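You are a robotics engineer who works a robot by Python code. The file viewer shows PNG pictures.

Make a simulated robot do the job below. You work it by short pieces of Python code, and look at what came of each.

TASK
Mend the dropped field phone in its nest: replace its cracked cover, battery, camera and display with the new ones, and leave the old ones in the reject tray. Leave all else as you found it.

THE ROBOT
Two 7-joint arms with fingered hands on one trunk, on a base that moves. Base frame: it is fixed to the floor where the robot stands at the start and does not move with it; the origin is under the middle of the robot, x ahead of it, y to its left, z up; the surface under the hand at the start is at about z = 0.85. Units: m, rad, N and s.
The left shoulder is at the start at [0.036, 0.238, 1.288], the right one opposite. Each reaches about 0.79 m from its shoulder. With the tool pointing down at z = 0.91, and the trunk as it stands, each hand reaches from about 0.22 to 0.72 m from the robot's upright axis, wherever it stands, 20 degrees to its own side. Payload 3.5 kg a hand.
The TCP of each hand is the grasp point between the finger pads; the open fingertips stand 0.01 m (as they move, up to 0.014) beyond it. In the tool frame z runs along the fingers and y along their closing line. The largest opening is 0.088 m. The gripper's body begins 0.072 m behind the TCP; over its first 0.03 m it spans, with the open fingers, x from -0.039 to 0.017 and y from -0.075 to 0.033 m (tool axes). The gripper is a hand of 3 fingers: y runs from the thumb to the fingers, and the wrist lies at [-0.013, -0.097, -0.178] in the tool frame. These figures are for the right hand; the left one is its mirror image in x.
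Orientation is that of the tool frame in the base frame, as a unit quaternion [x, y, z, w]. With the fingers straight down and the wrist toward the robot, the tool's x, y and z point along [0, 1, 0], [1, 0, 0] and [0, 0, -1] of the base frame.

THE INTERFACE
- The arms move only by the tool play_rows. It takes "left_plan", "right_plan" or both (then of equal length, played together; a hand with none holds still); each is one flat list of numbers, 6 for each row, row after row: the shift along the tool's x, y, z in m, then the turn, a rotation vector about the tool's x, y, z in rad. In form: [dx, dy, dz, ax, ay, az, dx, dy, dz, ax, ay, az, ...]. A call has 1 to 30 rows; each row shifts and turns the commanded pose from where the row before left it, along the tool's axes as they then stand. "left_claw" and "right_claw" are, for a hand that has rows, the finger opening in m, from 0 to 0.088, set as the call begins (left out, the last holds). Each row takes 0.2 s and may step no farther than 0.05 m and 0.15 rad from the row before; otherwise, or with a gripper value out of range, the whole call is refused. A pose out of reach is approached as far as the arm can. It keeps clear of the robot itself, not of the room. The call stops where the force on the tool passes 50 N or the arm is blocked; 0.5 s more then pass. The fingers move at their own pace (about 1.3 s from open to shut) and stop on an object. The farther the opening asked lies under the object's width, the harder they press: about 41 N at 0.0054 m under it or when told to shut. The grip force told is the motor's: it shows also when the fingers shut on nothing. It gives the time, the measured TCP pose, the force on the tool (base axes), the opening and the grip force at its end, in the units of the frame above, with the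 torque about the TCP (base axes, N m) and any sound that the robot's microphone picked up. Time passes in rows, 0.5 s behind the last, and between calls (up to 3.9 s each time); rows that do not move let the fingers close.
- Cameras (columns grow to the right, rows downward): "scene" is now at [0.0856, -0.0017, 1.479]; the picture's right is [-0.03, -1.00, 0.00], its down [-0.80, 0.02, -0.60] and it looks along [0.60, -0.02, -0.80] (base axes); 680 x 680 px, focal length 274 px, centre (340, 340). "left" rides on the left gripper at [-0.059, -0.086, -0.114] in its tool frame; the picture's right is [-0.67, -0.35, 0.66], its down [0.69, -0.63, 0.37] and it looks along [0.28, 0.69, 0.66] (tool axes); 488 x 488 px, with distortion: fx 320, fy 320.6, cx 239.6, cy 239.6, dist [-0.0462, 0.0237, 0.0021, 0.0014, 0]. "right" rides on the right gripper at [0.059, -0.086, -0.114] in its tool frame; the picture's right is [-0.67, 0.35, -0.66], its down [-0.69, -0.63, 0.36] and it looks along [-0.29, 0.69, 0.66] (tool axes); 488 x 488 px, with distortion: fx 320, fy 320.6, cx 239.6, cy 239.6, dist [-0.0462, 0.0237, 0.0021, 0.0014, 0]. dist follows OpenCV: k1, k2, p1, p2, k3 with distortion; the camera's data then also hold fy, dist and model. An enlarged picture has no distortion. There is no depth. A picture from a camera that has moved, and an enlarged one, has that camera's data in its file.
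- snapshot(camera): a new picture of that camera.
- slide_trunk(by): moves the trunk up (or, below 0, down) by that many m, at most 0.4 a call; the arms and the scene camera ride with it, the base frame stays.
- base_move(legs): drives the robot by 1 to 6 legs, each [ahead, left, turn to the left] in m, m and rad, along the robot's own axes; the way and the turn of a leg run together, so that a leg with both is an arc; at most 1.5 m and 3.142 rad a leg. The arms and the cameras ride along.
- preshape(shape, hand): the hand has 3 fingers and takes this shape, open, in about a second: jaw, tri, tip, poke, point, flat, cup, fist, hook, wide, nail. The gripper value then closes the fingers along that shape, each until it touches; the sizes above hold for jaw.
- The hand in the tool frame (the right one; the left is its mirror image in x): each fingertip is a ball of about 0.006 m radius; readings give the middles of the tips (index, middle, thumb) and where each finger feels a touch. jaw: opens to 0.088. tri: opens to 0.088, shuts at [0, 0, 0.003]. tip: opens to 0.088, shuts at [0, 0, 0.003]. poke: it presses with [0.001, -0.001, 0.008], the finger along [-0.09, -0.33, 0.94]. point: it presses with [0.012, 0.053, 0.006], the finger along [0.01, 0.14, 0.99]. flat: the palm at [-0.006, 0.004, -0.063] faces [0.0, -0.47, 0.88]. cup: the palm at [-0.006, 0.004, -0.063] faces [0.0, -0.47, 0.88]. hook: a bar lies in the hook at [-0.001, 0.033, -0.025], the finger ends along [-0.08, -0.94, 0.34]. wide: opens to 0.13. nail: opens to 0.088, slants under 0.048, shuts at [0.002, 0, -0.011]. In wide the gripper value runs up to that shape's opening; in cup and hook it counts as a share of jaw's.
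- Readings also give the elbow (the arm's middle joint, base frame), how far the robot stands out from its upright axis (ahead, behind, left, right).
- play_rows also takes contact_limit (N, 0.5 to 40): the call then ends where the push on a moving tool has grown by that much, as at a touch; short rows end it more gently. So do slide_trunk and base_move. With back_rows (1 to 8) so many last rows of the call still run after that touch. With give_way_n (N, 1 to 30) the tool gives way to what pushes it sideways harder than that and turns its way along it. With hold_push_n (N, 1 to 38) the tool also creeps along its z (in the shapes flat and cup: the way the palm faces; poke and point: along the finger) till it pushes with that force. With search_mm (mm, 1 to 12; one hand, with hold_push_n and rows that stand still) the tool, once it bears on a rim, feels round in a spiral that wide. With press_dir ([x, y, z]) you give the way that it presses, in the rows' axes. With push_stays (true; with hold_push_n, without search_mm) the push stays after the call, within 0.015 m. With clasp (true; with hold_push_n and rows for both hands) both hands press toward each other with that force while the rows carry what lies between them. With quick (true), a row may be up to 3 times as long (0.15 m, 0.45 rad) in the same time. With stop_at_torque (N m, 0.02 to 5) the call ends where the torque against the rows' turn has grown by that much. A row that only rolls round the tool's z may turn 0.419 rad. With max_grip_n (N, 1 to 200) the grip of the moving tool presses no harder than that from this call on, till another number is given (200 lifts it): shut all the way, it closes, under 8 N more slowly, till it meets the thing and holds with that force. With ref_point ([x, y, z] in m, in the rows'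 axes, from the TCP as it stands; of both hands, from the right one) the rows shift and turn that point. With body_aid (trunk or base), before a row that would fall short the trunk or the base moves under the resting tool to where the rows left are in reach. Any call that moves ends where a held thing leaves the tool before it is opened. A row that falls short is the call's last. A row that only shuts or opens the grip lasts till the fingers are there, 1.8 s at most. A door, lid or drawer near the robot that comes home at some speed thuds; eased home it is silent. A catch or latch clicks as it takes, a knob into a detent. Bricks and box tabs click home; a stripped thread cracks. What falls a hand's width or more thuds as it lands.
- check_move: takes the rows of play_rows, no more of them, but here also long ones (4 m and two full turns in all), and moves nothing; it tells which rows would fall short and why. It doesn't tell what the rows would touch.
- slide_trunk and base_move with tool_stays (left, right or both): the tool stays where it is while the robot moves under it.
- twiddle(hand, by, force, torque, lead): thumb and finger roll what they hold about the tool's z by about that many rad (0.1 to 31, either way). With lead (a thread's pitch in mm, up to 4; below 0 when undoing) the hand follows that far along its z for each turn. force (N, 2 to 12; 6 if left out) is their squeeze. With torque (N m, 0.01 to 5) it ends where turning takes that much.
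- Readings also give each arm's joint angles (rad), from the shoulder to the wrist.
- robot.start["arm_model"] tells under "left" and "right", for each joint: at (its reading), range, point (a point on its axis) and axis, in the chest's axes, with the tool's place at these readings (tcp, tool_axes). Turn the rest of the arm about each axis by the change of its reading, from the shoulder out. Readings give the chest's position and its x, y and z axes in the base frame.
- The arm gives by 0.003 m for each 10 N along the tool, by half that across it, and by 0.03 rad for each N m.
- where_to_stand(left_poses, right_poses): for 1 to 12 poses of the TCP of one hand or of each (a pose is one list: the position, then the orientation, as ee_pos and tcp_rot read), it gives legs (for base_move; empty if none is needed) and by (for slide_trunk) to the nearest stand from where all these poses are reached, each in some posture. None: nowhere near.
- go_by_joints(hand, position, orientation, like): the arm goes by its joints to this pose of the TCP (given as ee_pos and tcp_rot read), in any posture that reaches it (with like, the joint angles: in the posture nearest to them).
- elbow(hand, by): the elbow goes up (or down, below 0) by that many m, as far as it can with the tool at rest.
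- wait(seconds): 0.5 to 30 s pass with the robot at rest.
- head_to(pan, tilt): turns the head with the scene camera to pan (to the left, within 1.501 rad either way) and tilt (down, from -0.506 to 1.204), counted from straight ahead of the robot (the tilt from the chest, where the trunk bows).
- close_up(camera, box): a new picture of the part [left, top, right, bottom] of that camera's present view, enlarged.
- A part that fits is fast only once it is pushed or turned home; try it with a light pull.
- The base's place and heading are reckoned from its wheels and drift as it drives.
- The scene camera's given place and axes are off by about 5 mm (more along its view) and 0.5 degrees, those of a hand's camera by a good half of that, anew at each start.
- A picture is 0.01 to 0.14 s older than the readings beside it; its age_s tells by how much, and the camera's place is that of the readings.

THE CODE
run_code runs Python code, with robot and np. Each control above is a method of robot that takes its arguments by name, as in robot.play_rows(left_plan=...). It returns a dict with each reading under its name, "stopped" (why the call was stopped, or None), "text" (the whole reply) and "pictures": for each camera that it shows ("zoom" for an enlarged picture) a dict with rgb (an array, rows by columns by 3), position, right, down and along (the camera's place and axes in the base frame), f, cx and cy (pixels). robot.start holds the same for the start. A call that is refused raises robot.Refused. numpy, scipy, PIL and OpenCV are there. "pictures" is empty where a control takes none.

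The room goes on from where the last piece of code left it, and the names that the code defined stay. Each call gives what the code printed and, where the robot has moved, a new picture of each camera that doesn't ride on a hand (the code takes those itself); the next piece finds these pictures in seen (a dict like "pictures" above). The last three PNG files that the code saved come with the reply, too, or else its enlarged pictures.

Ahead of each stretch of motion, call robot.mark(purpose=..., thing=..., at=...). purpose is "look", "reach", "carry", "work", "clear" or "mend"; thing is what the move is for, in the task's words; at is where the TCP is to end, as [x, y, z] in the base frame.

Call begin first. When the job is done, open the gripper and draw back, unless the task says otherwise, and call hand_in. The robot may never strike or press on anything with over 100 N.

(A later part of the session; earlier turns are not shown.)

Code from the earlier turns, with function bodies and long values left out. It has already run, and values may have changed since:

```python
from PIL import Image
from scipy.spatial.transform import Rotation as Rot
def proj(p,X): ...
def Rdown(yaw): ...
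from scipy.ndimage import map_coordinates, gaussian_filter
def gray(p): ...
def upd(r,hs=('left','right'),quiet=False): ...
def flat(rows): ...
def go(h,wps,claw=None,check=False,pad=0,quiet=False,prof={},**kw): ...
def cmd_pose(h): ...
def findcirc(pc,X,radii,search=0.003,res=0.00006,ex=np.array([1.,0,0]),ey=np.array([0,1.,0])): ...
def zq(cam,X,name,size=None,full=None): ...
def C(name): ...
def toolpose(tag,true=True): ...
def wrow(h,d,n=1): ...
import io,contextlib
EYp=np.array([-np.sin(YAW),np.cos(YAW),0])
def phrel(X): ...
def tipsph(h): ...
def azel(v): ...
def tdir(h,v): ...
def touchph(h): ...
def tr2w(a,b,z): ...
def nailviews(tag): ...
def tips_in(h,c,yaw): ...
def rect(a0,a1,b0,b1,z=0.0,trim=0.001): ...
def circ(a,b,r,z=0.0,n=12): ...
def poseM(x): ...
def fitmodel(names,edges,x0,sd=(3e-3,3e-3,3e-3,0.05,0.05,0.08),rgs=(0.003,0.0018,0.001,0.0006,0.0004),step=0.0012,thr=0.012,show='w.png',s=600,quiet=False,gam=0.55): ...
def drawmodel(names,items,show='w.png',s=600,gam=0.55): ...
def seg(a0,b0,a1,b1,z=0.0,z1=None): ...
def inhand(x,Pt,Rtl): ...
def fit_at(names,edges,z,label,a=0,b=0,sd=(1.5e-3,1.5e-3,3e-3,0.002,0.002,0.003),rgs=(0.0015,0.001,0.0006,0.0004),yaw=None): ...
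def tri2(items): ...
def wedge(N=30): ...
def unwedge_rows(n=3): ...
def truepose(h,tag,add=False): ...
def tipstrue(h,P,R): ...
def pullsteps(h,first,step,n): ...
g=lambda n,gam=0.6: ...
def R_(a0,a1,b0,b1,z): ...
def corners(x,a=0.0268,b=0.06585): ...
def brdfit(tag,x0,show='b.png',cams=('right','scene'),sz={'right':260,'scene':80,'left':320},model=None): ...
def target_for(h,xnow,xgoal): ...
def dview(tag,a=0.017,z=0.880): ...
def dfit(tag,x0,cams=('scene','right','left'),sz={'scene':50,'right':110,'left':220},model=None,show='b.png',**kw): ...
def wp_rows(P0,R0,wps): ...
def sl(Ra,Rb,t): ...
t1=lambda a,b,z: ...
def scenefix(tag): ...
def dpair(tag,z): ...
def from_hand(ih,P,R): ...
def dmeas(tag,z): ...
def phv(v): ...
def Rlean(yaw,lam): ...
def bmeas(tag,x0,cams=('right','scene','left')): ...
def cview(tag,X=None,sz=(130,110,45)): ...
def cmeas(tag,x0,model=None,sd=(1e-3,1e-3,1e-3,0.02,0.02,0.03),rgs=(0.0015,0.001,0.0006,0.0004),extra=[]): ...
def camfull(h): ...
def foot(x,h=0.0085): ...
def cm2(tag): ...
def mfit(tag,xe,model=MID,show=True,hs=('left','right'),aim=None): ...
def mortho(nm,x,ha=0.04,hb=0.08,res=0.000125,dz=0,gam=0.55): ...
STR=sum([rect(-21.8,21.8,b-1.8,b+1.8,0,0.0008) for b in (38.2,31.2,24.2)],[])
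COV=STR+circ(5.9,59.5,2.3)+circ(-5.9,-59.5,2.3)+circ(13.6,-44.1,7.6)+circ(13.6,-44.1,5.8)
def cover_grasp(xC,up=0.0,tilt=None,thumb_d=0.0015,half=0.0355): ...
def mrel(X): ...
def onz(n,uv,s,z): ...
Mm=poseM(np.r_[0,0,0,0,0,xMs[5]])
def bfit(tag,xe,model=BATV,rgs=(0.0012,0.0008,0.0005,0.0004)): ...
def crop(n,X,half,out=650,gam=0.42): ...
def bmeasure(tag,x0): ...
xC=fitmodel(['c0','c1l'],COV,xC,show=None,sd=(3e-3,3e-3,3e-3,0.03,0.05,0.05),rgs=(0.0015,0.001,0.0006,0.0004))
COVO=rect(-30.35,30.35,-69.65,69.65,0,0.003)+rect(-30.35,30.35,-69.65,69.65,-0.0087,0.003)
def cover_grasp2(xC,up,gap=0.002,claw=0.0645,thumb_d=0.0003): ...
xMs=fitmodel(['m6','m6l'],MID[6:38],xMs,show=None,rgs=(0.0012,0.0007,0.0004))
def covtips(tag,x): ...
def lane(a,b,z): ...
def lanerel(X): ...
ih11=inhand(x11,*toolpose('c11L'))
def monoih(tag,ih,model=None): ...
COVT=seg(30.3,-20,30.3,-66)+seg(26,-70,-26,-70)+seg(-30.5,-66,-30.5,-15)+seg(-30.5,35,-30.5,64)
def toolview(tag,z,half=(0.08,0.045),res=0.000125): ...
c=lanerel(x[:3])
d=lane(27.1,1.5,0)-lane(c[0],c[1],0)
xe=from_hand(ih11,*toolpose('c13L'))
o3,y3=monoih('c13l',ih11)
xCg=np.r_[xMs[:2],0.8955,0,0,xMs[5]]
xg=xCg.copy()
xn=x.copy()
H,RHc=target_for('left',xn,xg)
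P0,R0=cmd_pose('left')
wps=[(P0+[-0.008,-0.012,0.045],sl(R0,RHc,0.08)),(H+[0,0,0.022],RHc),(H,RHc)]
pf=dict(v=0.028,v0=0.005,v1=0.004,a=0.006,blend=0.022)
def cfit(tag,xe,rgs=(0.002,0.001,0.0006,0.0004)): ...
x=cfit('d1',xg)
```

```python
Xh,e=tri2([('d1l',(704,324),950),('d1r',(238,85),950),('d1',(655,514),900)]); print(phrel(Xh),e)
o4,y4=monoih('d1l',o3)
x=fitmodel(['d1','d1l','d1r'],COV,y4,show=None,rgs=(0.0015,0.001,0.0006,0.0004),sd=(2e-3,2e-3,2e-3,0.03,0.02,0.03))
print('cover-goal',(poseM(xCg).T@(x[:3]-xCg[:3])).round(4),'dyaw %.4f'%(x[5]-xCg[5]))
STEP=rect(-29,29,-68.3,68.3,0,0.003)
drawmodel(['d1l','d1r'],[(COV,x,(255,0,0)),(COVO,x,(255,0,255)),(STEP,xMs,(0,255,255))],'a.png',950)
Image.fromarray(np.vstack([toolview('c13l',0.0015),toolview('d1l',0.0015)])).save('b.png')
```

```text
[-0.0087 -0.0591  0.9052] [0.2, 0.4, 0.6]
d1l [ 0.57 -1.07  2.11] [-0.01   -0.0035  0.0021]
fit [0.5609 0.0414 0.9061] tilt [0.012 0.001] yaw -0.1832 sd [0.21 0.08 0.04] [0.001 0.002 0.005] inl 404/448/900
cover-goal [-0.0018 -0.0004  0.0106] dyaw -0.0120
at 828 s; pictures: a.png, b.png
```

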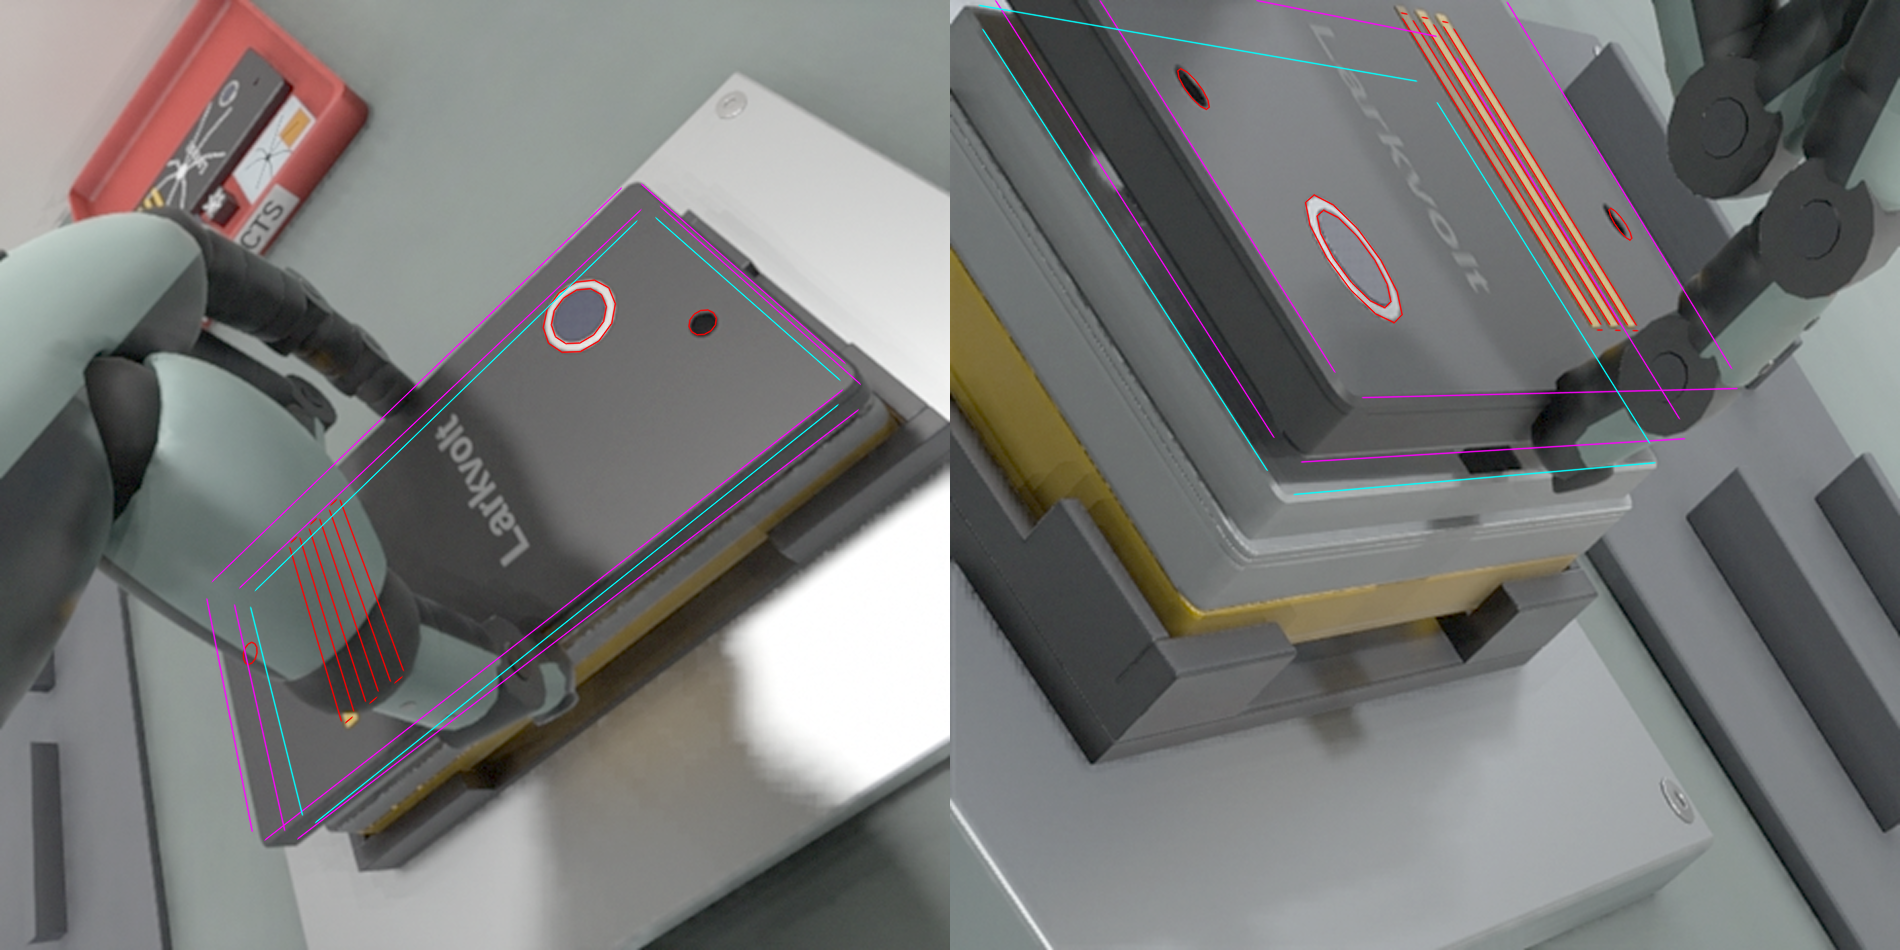

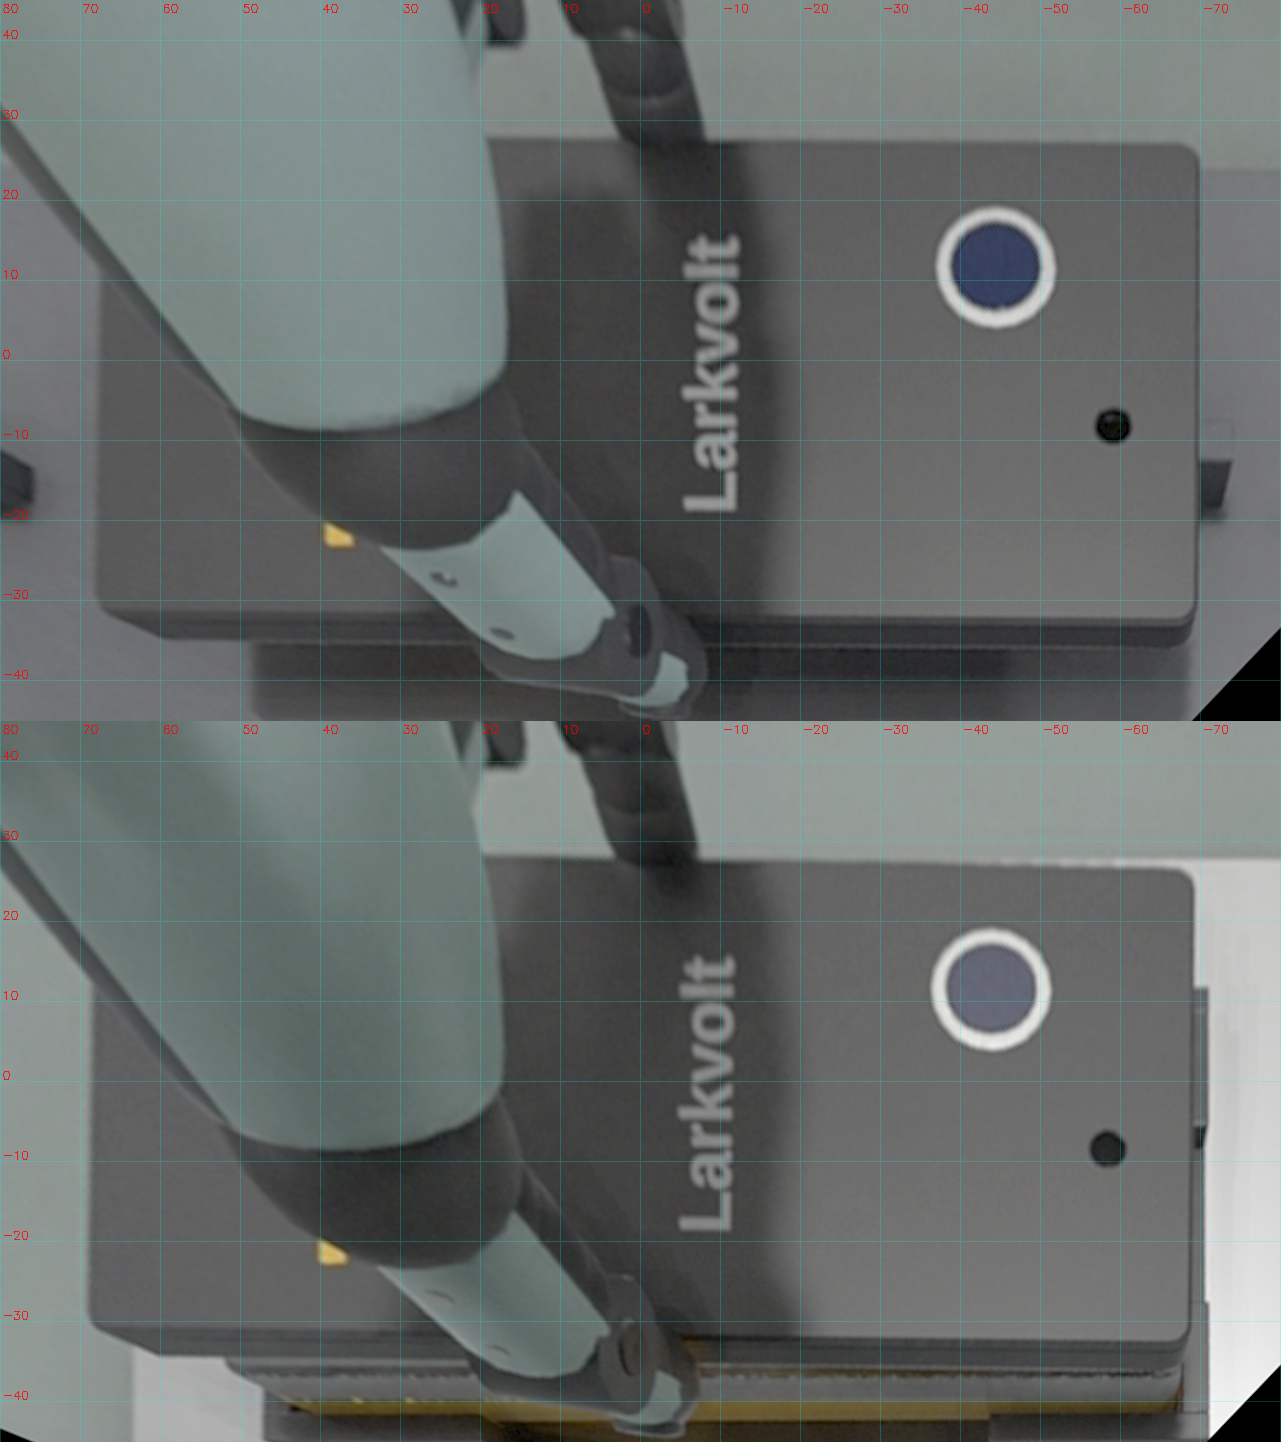

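```python
def edgepos(nm,x,axis,c,lo,hi,others,dz=0):
    pc=C(nm); gi=gaussian_filter(np.log(gray(pc)+12),0.8); t=np.linspace(c-2.5,c+2.5,101); acc=0
    for o in np.linspace(*others,25):
        p=np.zeros((101,3)); p[:,axis]=t*1e-3; p[:,1-axis]=o*1e-3; p[:,2]=dz; uv=proj(pc,p@poseM(x).T+x[:3]); acc=acc+map_coordinates(gi,[uv[:,1],uv[:,0]],order=1)
    d=np.gradient(acc/25); j=np.argsort(-np.abs(d)); pk=[k for k in j if 0<k<100 and abs(d[k])>=abs(d[k-1]) and abs(d[k])>=abs(d[k+1])][:3]
    return [(round(t[k],2),round(d[k]*100,1)) for k in pk]
for nm,xx in (('m6',xMs),('c0',xC),('c1l',xC),('d1',x),('d1l',x)):
    M=poseM(xx); out=[]
    for a,b in ((5.9,59.5),(-5.9,-59.5)):
        Y,r_,s,_=findcirc(C(nm),xx[:3]+M@[a*1e-3,b*1e-3,0],[0.0021,0.0023],search=0.0015,ex=M[:,0],ey=M[:,1]); out.append((((Y-xx[:3])@M*1000)[:2].round(2).tolist(),round(s,2)))
    print(nm,out)
    k=(29,68.3) if nm=='m6' else (30.35,69.65)
    print('   b+',edgepos(nm,xx,1,k[1],0,0,(-22,22)),' b-',edgepos(nm,xx,1,-k[1],0,0,(-22,22))); print('   a+',edgepos(nm,xx,0,k[0],0,0,(-62,-20)),' a-',edgepos(nm,xx,0,-k[0],0,0,(-62,-20)))
Image.fromarray(mortho('m6',xMs)).save('a.png')
```

```text
m6 [([5.88, 59.36], np.float64(0.9)), ([-5.8, -59.34], np.float64(0.93))]
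   b+ [(np.float64(67.9), np.float64(-3.1)), (np.float64(69.8), np.float64(2.5)), (np.float64(68.75), np.float64(2.3))]  b- [(np.float64(-70.3), np.float64(5.0)), (np.float64(-68.45), np.float64(1.6)), (np.float64(-67.2), np.float64(-0.0))]
   a+ [(np.float64(29.4), np.float64(1.4)), (np.float64(31.1), np.float64(0.1)), (np.float64(28.35), np.float64(-0.0))]  a- [(np.float64(-29.3), np.float64(4.3)), (np.float64(-31.4), np.float64(-3.5)), (np.float64(-27.4), np.float64(-0.0))]
c0 [([5.58, 58.94], np.float64(0.53)), ([-5.98, -59.34], np.float64(0.89))]
   b+ [(np.float64(68.6), np.float64(1.8)), (np.float64(70.15), np.float64(0.0)), (np.float64(70.9), np.float64(0.0))]  b- [(np.float64(-70.8), np.float64(2.7)), (np.float64(-69.6), np.float64(0.7)), (np.float64(-71.9), np.float64(-0.1))]
   a+ [(np.float64(31.55), np.float64(-2.3)), (np.float64(30.1), np.float64(1.0)), (np.float64(28.3), np.float64(0.0))]  a- [(np.float64(-30.65), np.float64(-1.9)), (np.float64(-29.0), np.float64(0.1)), (np.float64(-28.35), np.float64(0.0))]
c1l [([6.72, 58.88], np.float64(0.19)), ([-6.22, -59.22], np.float64(0.97))]
   b+ [(np.float64(68.85), np.float64(0.7)), (np.float64(70.1), np.float64(0.2)), (np.float64(71.3), np.float64(0.1))]  b- [(np.float64(-69.5), np.float64(3.2)), (np.float64(-70.25), np.float64(-0.6)), (np.float64(-71.05), np.float64(-0.1))]
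   a+ [(np.float64(30.35), np.float64(0.6)), (np.float64(29.2), np.float64(-0.1)), (np.float64(32.05), np.float64(0.0))]  a- [(np.float64(-30.65), np.float64(5.3)), (np.float64(-31.5), np.float64(2.8)), (np.float64(-32.5), np.float64(0.8))]
d1 [([5.88, 60.08], np.float64(0.1)), ([-6.4, -58.98], np.float64(0.68))]
   b+ [(np.float64(67.5), np.float64(-0.1)), (np.float64(67.9), np.float64(-0.1)), (np.float64(70.6), np.float64(0.1))]  b- [(np.float64(-69.35), np.float64(3.3)), (np.float64(-70.6), np.float64(-1.3)), (np.float64(-71.7), np.float64(-0.8))]
   a+ [(np.float64(30.05), np.float64(5.1)), (np.float64(28.75), np.float64(-0.1)), (np.float64(31.4), np.float64(-0.0))]  a- [(np.float64(-32.8), np.float64(0.2)), (np.float64(-31.75), np.float64(0.2)), (np.float64(-31.95), np.float64(0.2))]
d1l [([7.2, 58.58], np.float64(0.16)), ([-6.34, -59.34], np.float64(0.96))]
   b+ [(np.float64(67.95), np.float64(1.6)), (np.float64(71.2), np.float64(0.1)), (np.float64(71.7), np.float64(0.1))]  b- [(np.float64(-71.8), np.float64(-5.8)), (np.float64(-70.25), np.float64(-1.7)), (np.float64(-69.55), np.float64(1.2))]
   a+ [(np.float64(29.45), np.float64(2.4)), (np.float64(31.0), np.float64(-0.1)), (np.float64(32.05), np.float64(0.1))]  a- [(np.float64(-30.75), np.float64(4.5)), (np.float64(-31.75), np.float64(0.9)), (np.float64(-32.5), np.float64(-0.7))]
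at 828 s; pictures: a.png
```

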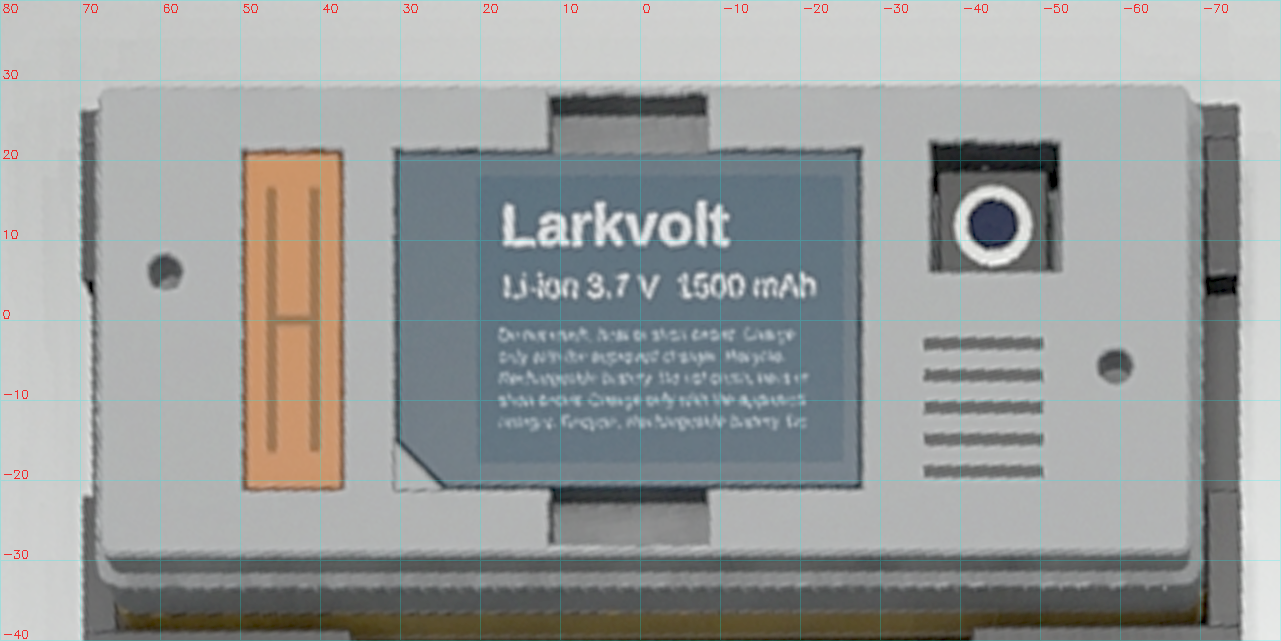

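```python
xCg=np.r_[np.r_[xMs[:2],0.8955]+Mm@[0.0003,0.0002,0],0,0,xMs[5]]
xg=xCg.copy(); xg[2]=0.9037
Pt,Rtg=target_for('left',x,xg); P0,R0=cmd_pose('left')
r=upd(robot.play_rows(left_plan=flat(wp_rows(P0,R0,[(np.r_[Pt[:2],P0[2]-0.001],Rtg),(Pt,Rtg)]))),('left',))
def cfit(tag,ih):
    for h in ('left','right'):
        with contextlib.redirect_stdout(io.StringIO()): truepose(h,tag+h[0].upper())
    xe=from_hand(ih,*toolpose(tag+'L'))
    zq('scene',xe[:3],tag); zq('left',xe[:3]-0.01*EYp,tag+'l',380); zq('right',xe[:3]-0.01*EYp,tag+'r',95)
    o,y=monoih(tag+'l',ih)
    x=fitmodel([tag,tag+'l',tag+'r'],COV,y,show=None,rgs=(0.0012,0.0008,0.0005,0.0004),sd=(2e-3,2e-3,2e-3,0.03,0.02,0.03))
    print('cover-goal',(poseM(xCg).T@(x[:3]-xCg[:3])).round(4),'dyaw %.4f'%(x[5]-xCg[5]))
    drawmodel([tag+'l',tag+'r'],[(COV,x,(255,0,0)),(STEP,xMs,(0,255,255))],'a.png',950)
    return x,o
x,o5=cfit('d2',o4)
```

```text
t 829.6 stopped: None
left [0.5641 0.0425 0.9057] yaw -0.153 zax [ 0.005 -0.012 -1.   ] F [-0.4, 0.8, -0.7] T [-0.01, -0.03, 0.03] w 0.0561 gf 7.8 q [ 0.42  0.4  -1.01  2.1   0.61 -1.96  1.75] tips [[0.0004, 0.0332, 0.003], [0.0086, -0.0021, -0.0491], [-0.0003, -0.0362, 0.0017]]
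  | left_touch: [[-0.0004, 0.0306, 0.003], -, [-0.0003, -0.0319, 0.0016]]
  | left joints allow a turn about the tool's z of: [5.585, -0.698]
d2l [ 0.39 -0.88  2.71] [ 0.0027  0.0056 -0.0083]
fit [0.5629 0.0436 0.9042] tilt [-0.005  0.004] yaw -0.1512 sd [0.13 0.07 0.03] [0.001 0.002 0.003] inl 412/452/900
cover-goal [-0.0006  0.0019  0.0087] dyaw 0.0199
at 830 s; pictures: scene, a.png
```

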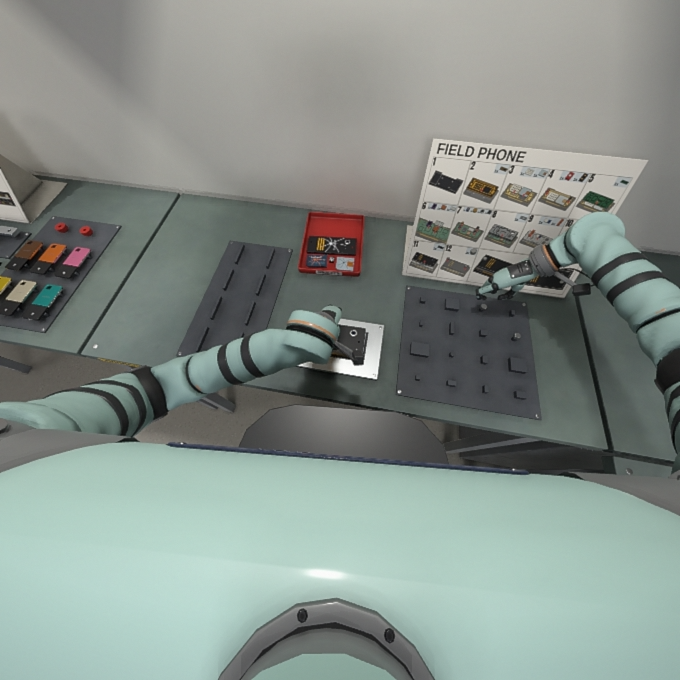

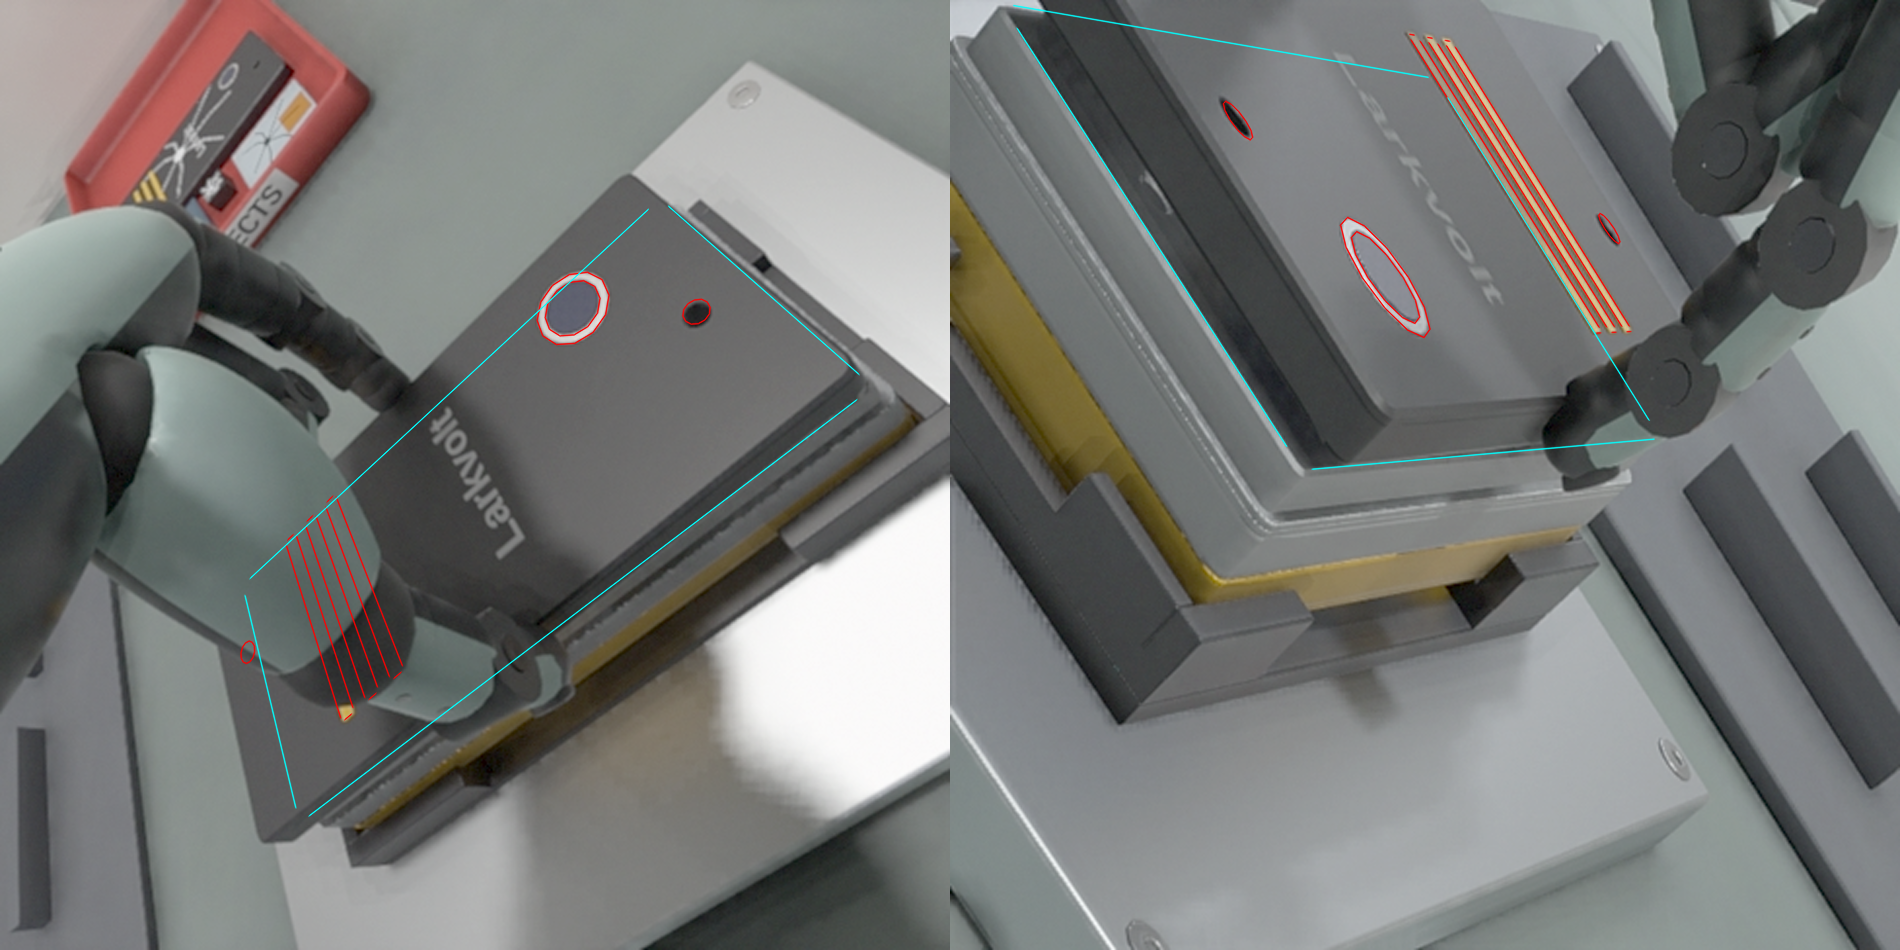

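```python
def part(xn,xgoal,k,z):
    y=xn+k*(xgoal-xn); y[2]=z; return y
Pt,Rtg=target_for('left',x,part(x,xCg,0.65,0.9032)); P0,R0=cmd_pose('left')
r=upd(robot.play_rows(left_plan=flat(wp_rows(P0,R0,[(Pt,Rtg)]))+[0.]*6),('left',))
x,o5=cfit('d3',o5)
```

```text
t 830.4 stopped: None
left [0.5656 0.0409 0.9049] yaw -0.167 zax [ 0.011 -0.009 -1.   ] F [-0.9, 0.6, -0.5] T [0.01, -0.04, -0.01] w 0.0561 gf 8.7 q [ 0.43  0.41 -1.02  2.09  0.6  -1.95  1.74] tips [[0.0004, 0.0332, 0.003], [0.0086, -0.0021, -0.0491], [-0.0003, -0.0362, 0.0017]]
  | left_touch: [[0.0002, 0.0299, 0.0024], -, [-0.0002, -0.0321, 0.0019]]
  | left joints allow a turn about the tool's z of: [5.585, -0.873]
d3l [ 0.64 -0.52  3.45] [0.0107 0.0034 0.0053]
fit [0.5658 0.0413 0.9018] tilt [-0.02 -0.01] yaw -0.1985 sd [0.12 0.06 0.04] [0.001 0.003 0.002] inl 342/388/900
cover-goal [0.0026 0.0001 0.0063] dyaw -0.0273
at 830 s; pictures: scene, a.png
```

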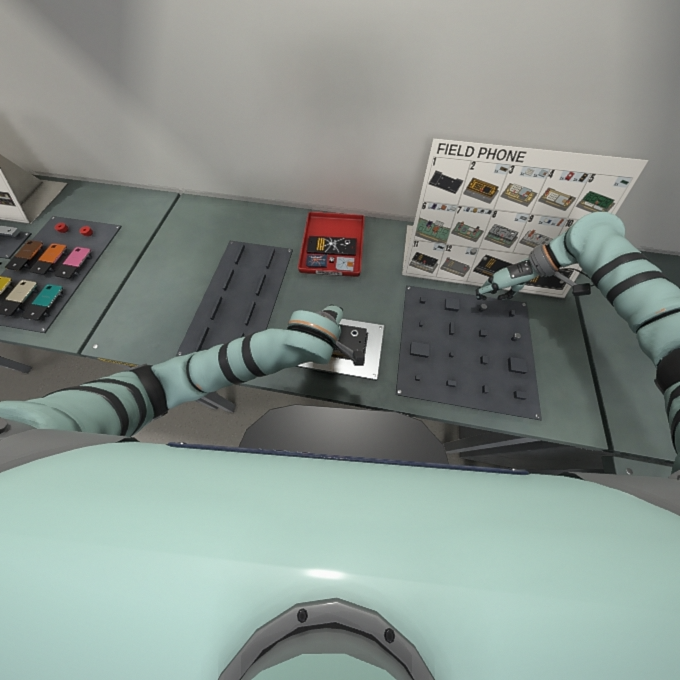

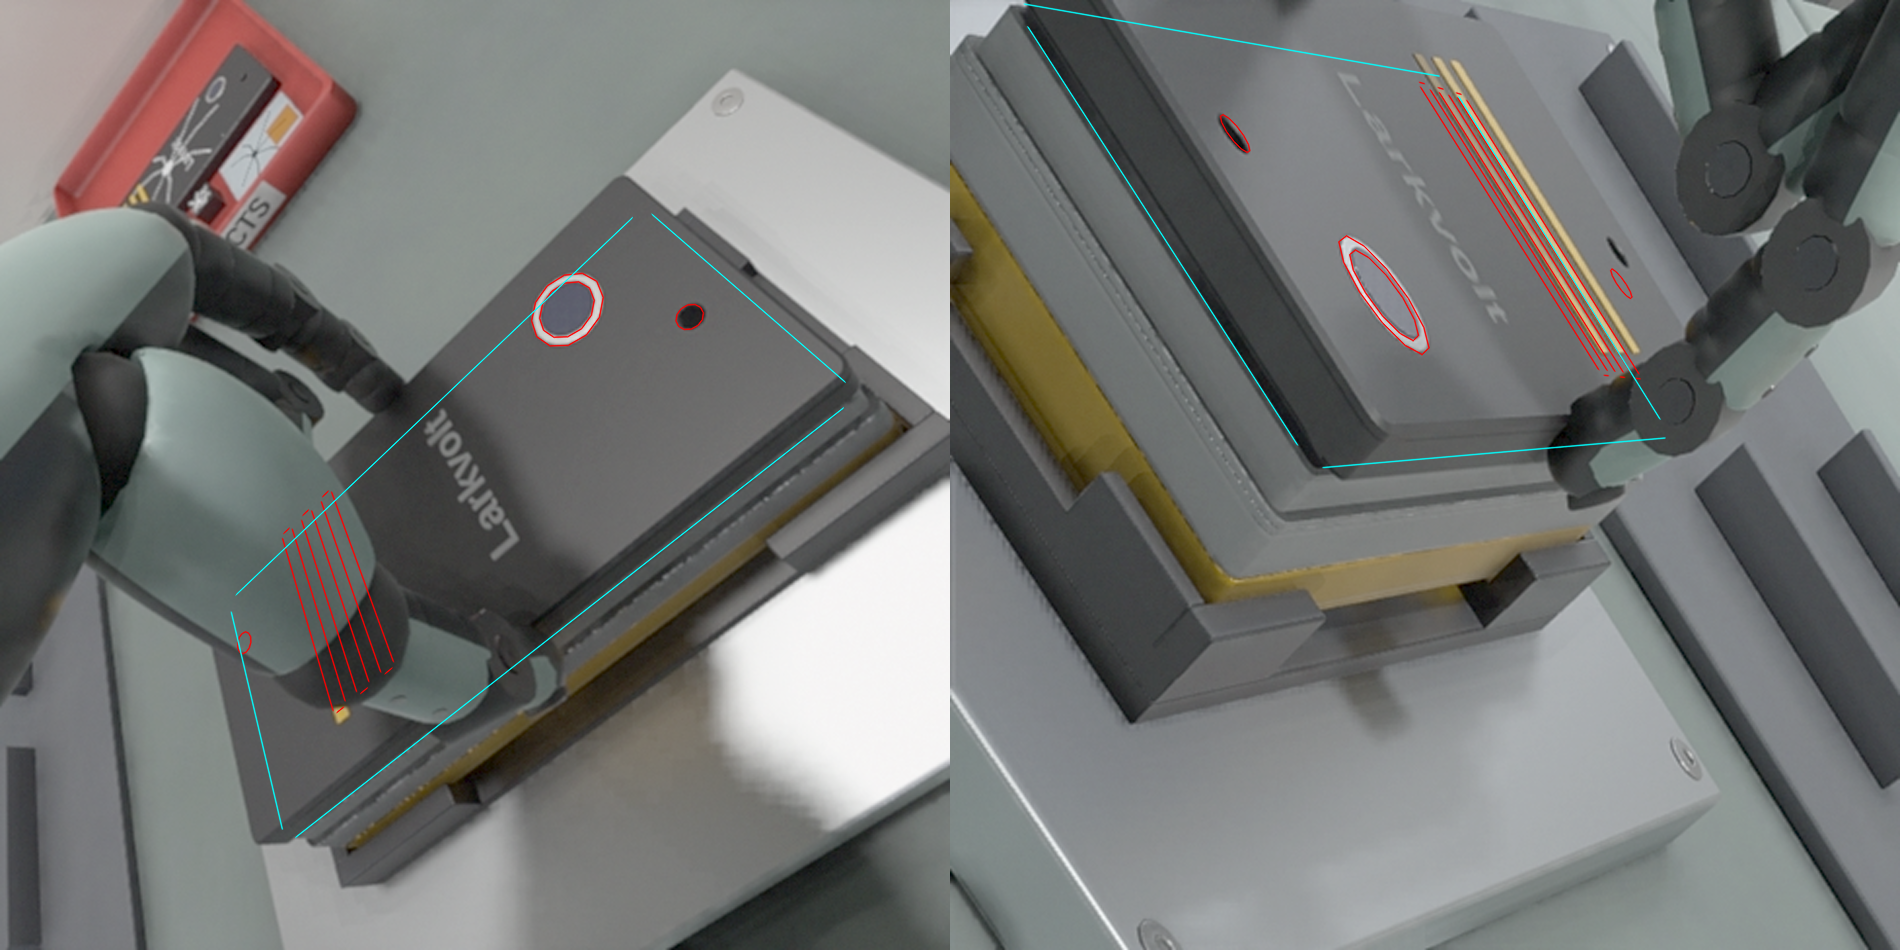

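```python
COV2=STR+circ(5.7,59.1,2.2)+circ(-6.15,-59.3,2.2)+circ(13.6,-44.1,7.6)+circ(13.6,-44.1,5.8)
def cbest(tag,x0):
    best=None
    for dz in (-0.001,0,0.001):
      for tx in (-0.015,0,0.015):
        for dyw in (-0.012,0.012):
            xe=x0+[0,0,dz,tx,0,dyw]
            with contextlib.redirect_stdout(io.StringIO()) as f: y=fitmodel([tag,tag+'l',tag+'r'],COV2,xe,show=None,rgs=(0.0015,0.0008,0.0004),sd=(2e-3,2e-3,2e-3,0.03,0.02,0.03))
            n=int(f.getvalue().split('inl ')[1].split('/')[0])
            if best is None or n>best[0]: best=(n,y)
    x=best[1]; print(best[0],'cover-goal',((poseM(xCg).T@(x[:3]-xCg[:3]))*1000).round(2),'tilt',x[3:5].round(3),'dyaw %.4f'%(x[5]-xCg[5]))
    drawmodel([tag+'l',tag+'r'],[(COV2,x,(255,0,0)),(STEP,xMs,(0,255,255))],'a.png',950); return x
ihC=(np.array([0.0004,-0.0012,0.0021]),o4[1])
for t in ('d1','d2','d3'): x=cbest(t,from_hand(ihC,*toolpose(t+'L'))); print(inhand(x,*toolpose(t+'L'))[0])
```

```text
419 cover-goal [-2.39 -0.72 10.58] tilt [0.012 0.002] dyaw -0.0076
[ 0.0007 -0.0005  0.0023]
424 cover-goal [-0.48  1.92  8.67] tilt [-0.005  0.003] dyaw 0.0171
[ 0.0004 -0.0006  0.0027]
420 cover-goal [ 1.3  -0.2   7.34] tilt [-0.001 -0.002] dyaw -0.0009
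[ 0.0003 -0.0008  0.0023]
at 830 s; pictures: a.png
```

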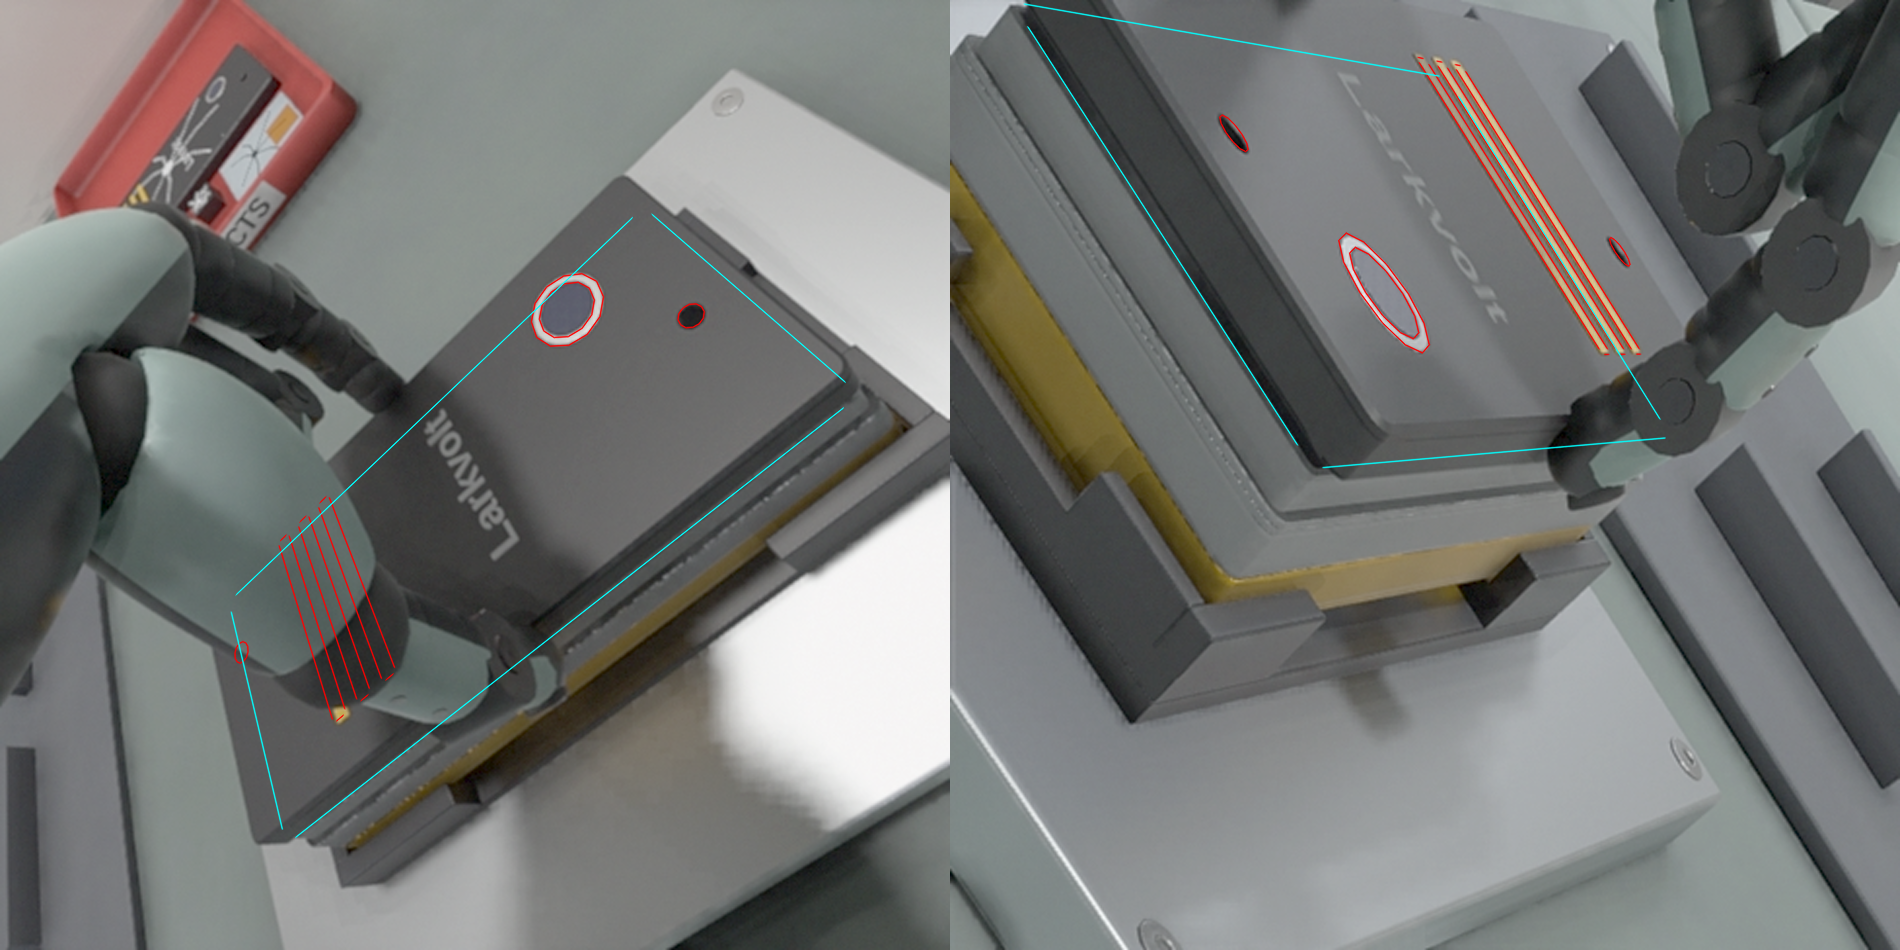

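```python
rows=sum([wrow('left',Mm@np.array(d)*1e-3,1) for d in ((-0.6,0.1,0),(-0.3,0,-0.4),(-0.1,0,-0.8),(0,0,-1),(0,0,-1.2),(0,0,-1.2),(0,0,-1.2),(0,0,-1.2))],[])
r=upd(robot.play_rows(left_plan=rows,contact_limit=3),('left',))
def cfit(tag):
    for h in ('left','right'):
        with contextlib.redirect_stdout(io.StringIO()): truepose(h,tag+h[0].upper())
    xe=from_hand(ihC,*toolpose(tag+'L')); xe[3:5]*=0.5
    zq('scene',xe[:3],tag); zq('left',xe[:3]-0.01*EYp,tag+'l',380); zq('right',xe[:3]-0.01*EYp,tag+'r',95)
    x=cbest(tag,xe); print('in hand',inhand(x,*toolpose(tag+'L'))[0]); return x
x=cfit('d4')
```

```text
t 832.1 stopped: None
left [0.5647 0.041  0.8975] yaw -0.167 zax [ 0.011 -0.009 -1.   ] F [1.2, 0.2, 2.5] T [0.0, 0.03, -0.01] w 0.0561 gf 7.8 q [ 0.43  0.41 -1.03  2.08  0.58 -1.92  1.73] tips [[0.0004, 0.0332, 0.003], [0.0086, -0.0021, -0.0491], [-0.0003, -0.0362, 0.0017]]
  | left_touch: [[-0.0005, 0.03, 0.0029], -, [0.0004, -0.0323, 0.003]]
  | left joints allow a turn about the tool's z of: [5.585, -0.873]
423 cover-goal [-0.33 -0.38  1.22] tilt [0.001 0.001] dyaw 0.0067
in hand [ 0.0001 -0.0006  0.0023]
at 832 s; pictures: scene, a.png
```

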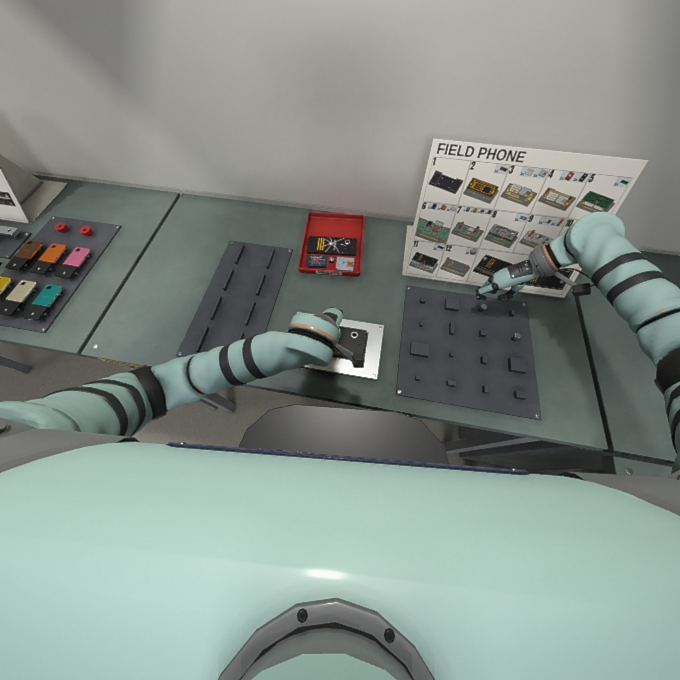

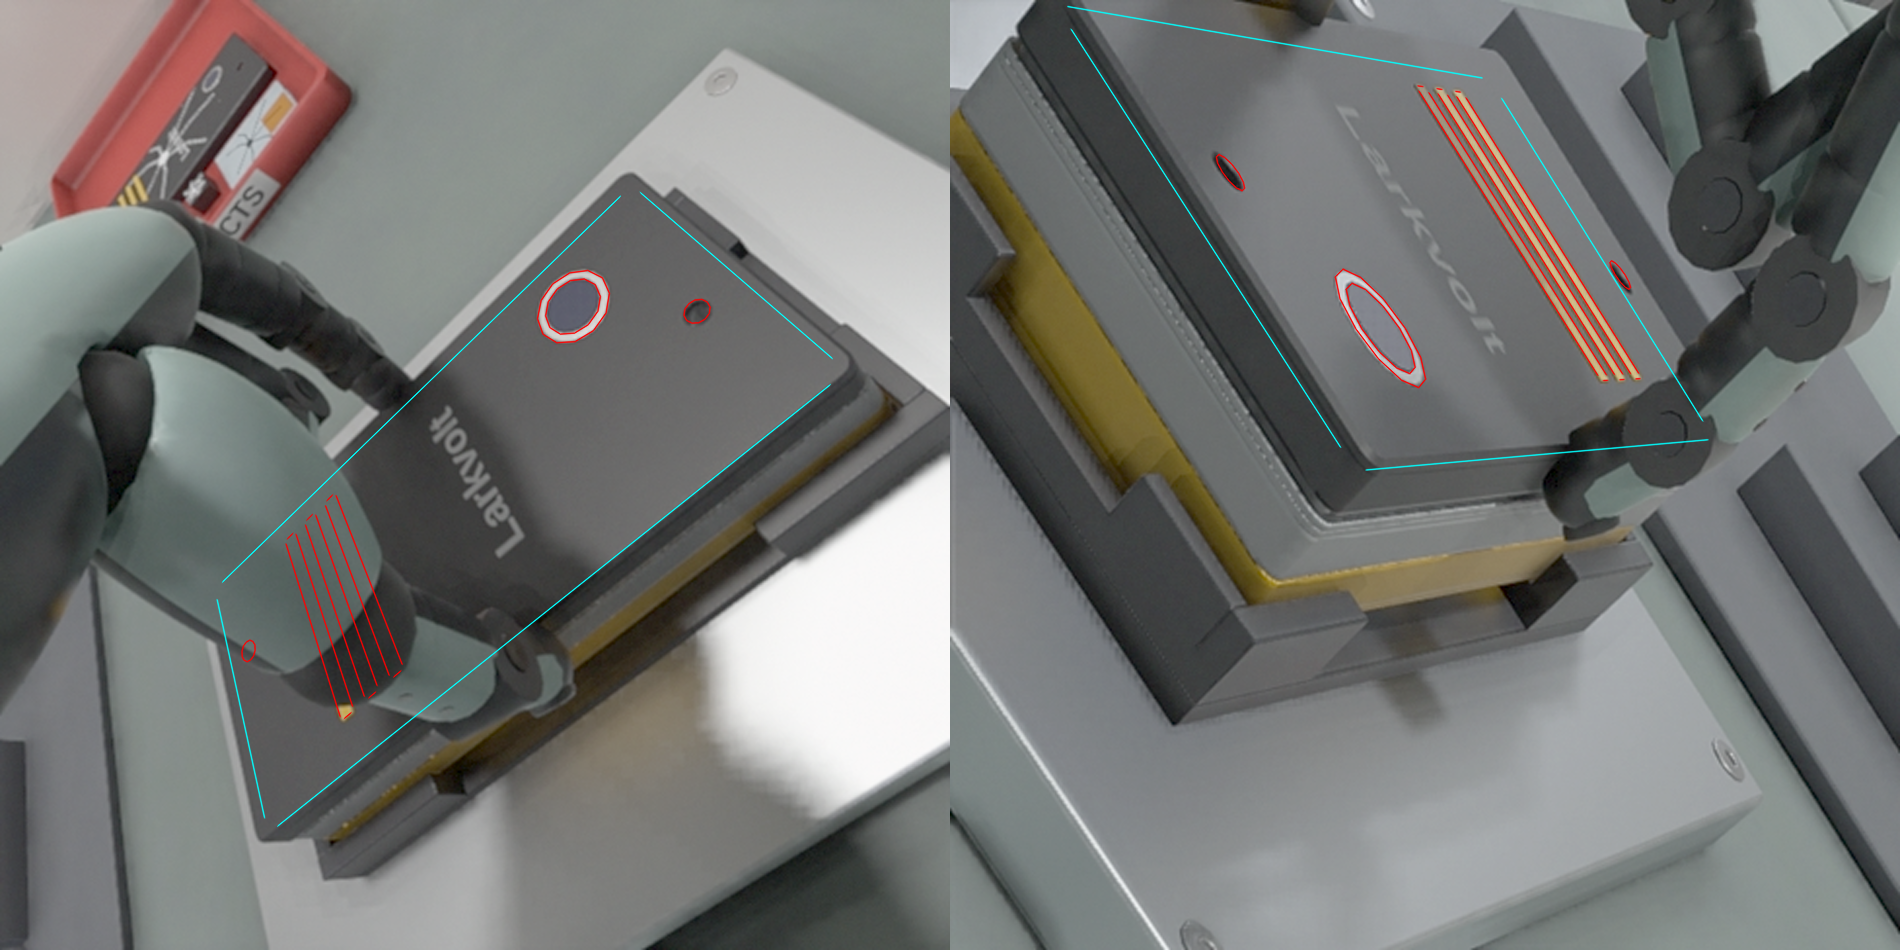

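```python
robot.mark(purpose='work',thing='new cover, press home and try with a light pull',at=[float(v) for v in cmd_pose('left')[0]])
r=upd(robot.play_rows(left_plan=[0.]*24,hold_push_n=10,max_grip_n=12),('left',))
x=cfit('d5'); print(cmd_pose('left')[0])
```

```text
t 833.2 stopped: None
left [0.5645 0.0406 0.896 ] yaw -0.167 zax [ 0.013 -0.012 -1.   ] F [0.2, 0.4, 8.3] T [-0.01, 0.05, 0.01] w 0.0562 gf 11.8 q [ 0.43  0.41 -1.04  2.07  0.57 -1.9   1.73] tips [[0.0004, 0.0332, 0.003], [0.0086, -0.0021, -0.0491], [0.0001, -0.0353, 0.0028]]
  | left_mean force: [-0.47, -0.58, 5.34]
  | left_touch: [[0.0003, 0.0301, 0.0035], -, [-0.0002, -0.032, 0.003]]
  | right_mean force: [-0.16, -0.09, 0.06]
  | left joints allow a turn about the tool's z of: [5.585, -0.873]
  | heard: snap
419 cover-goal [-0.11 -0.72  0.  ] tilt [0.001 0.005] dyaw 0.0101
in hand [ 0.0004 -0.0011  0.0003]
[0.5645 0.0408 0.8923]
at 833 s; pictures: scene, a.png
```

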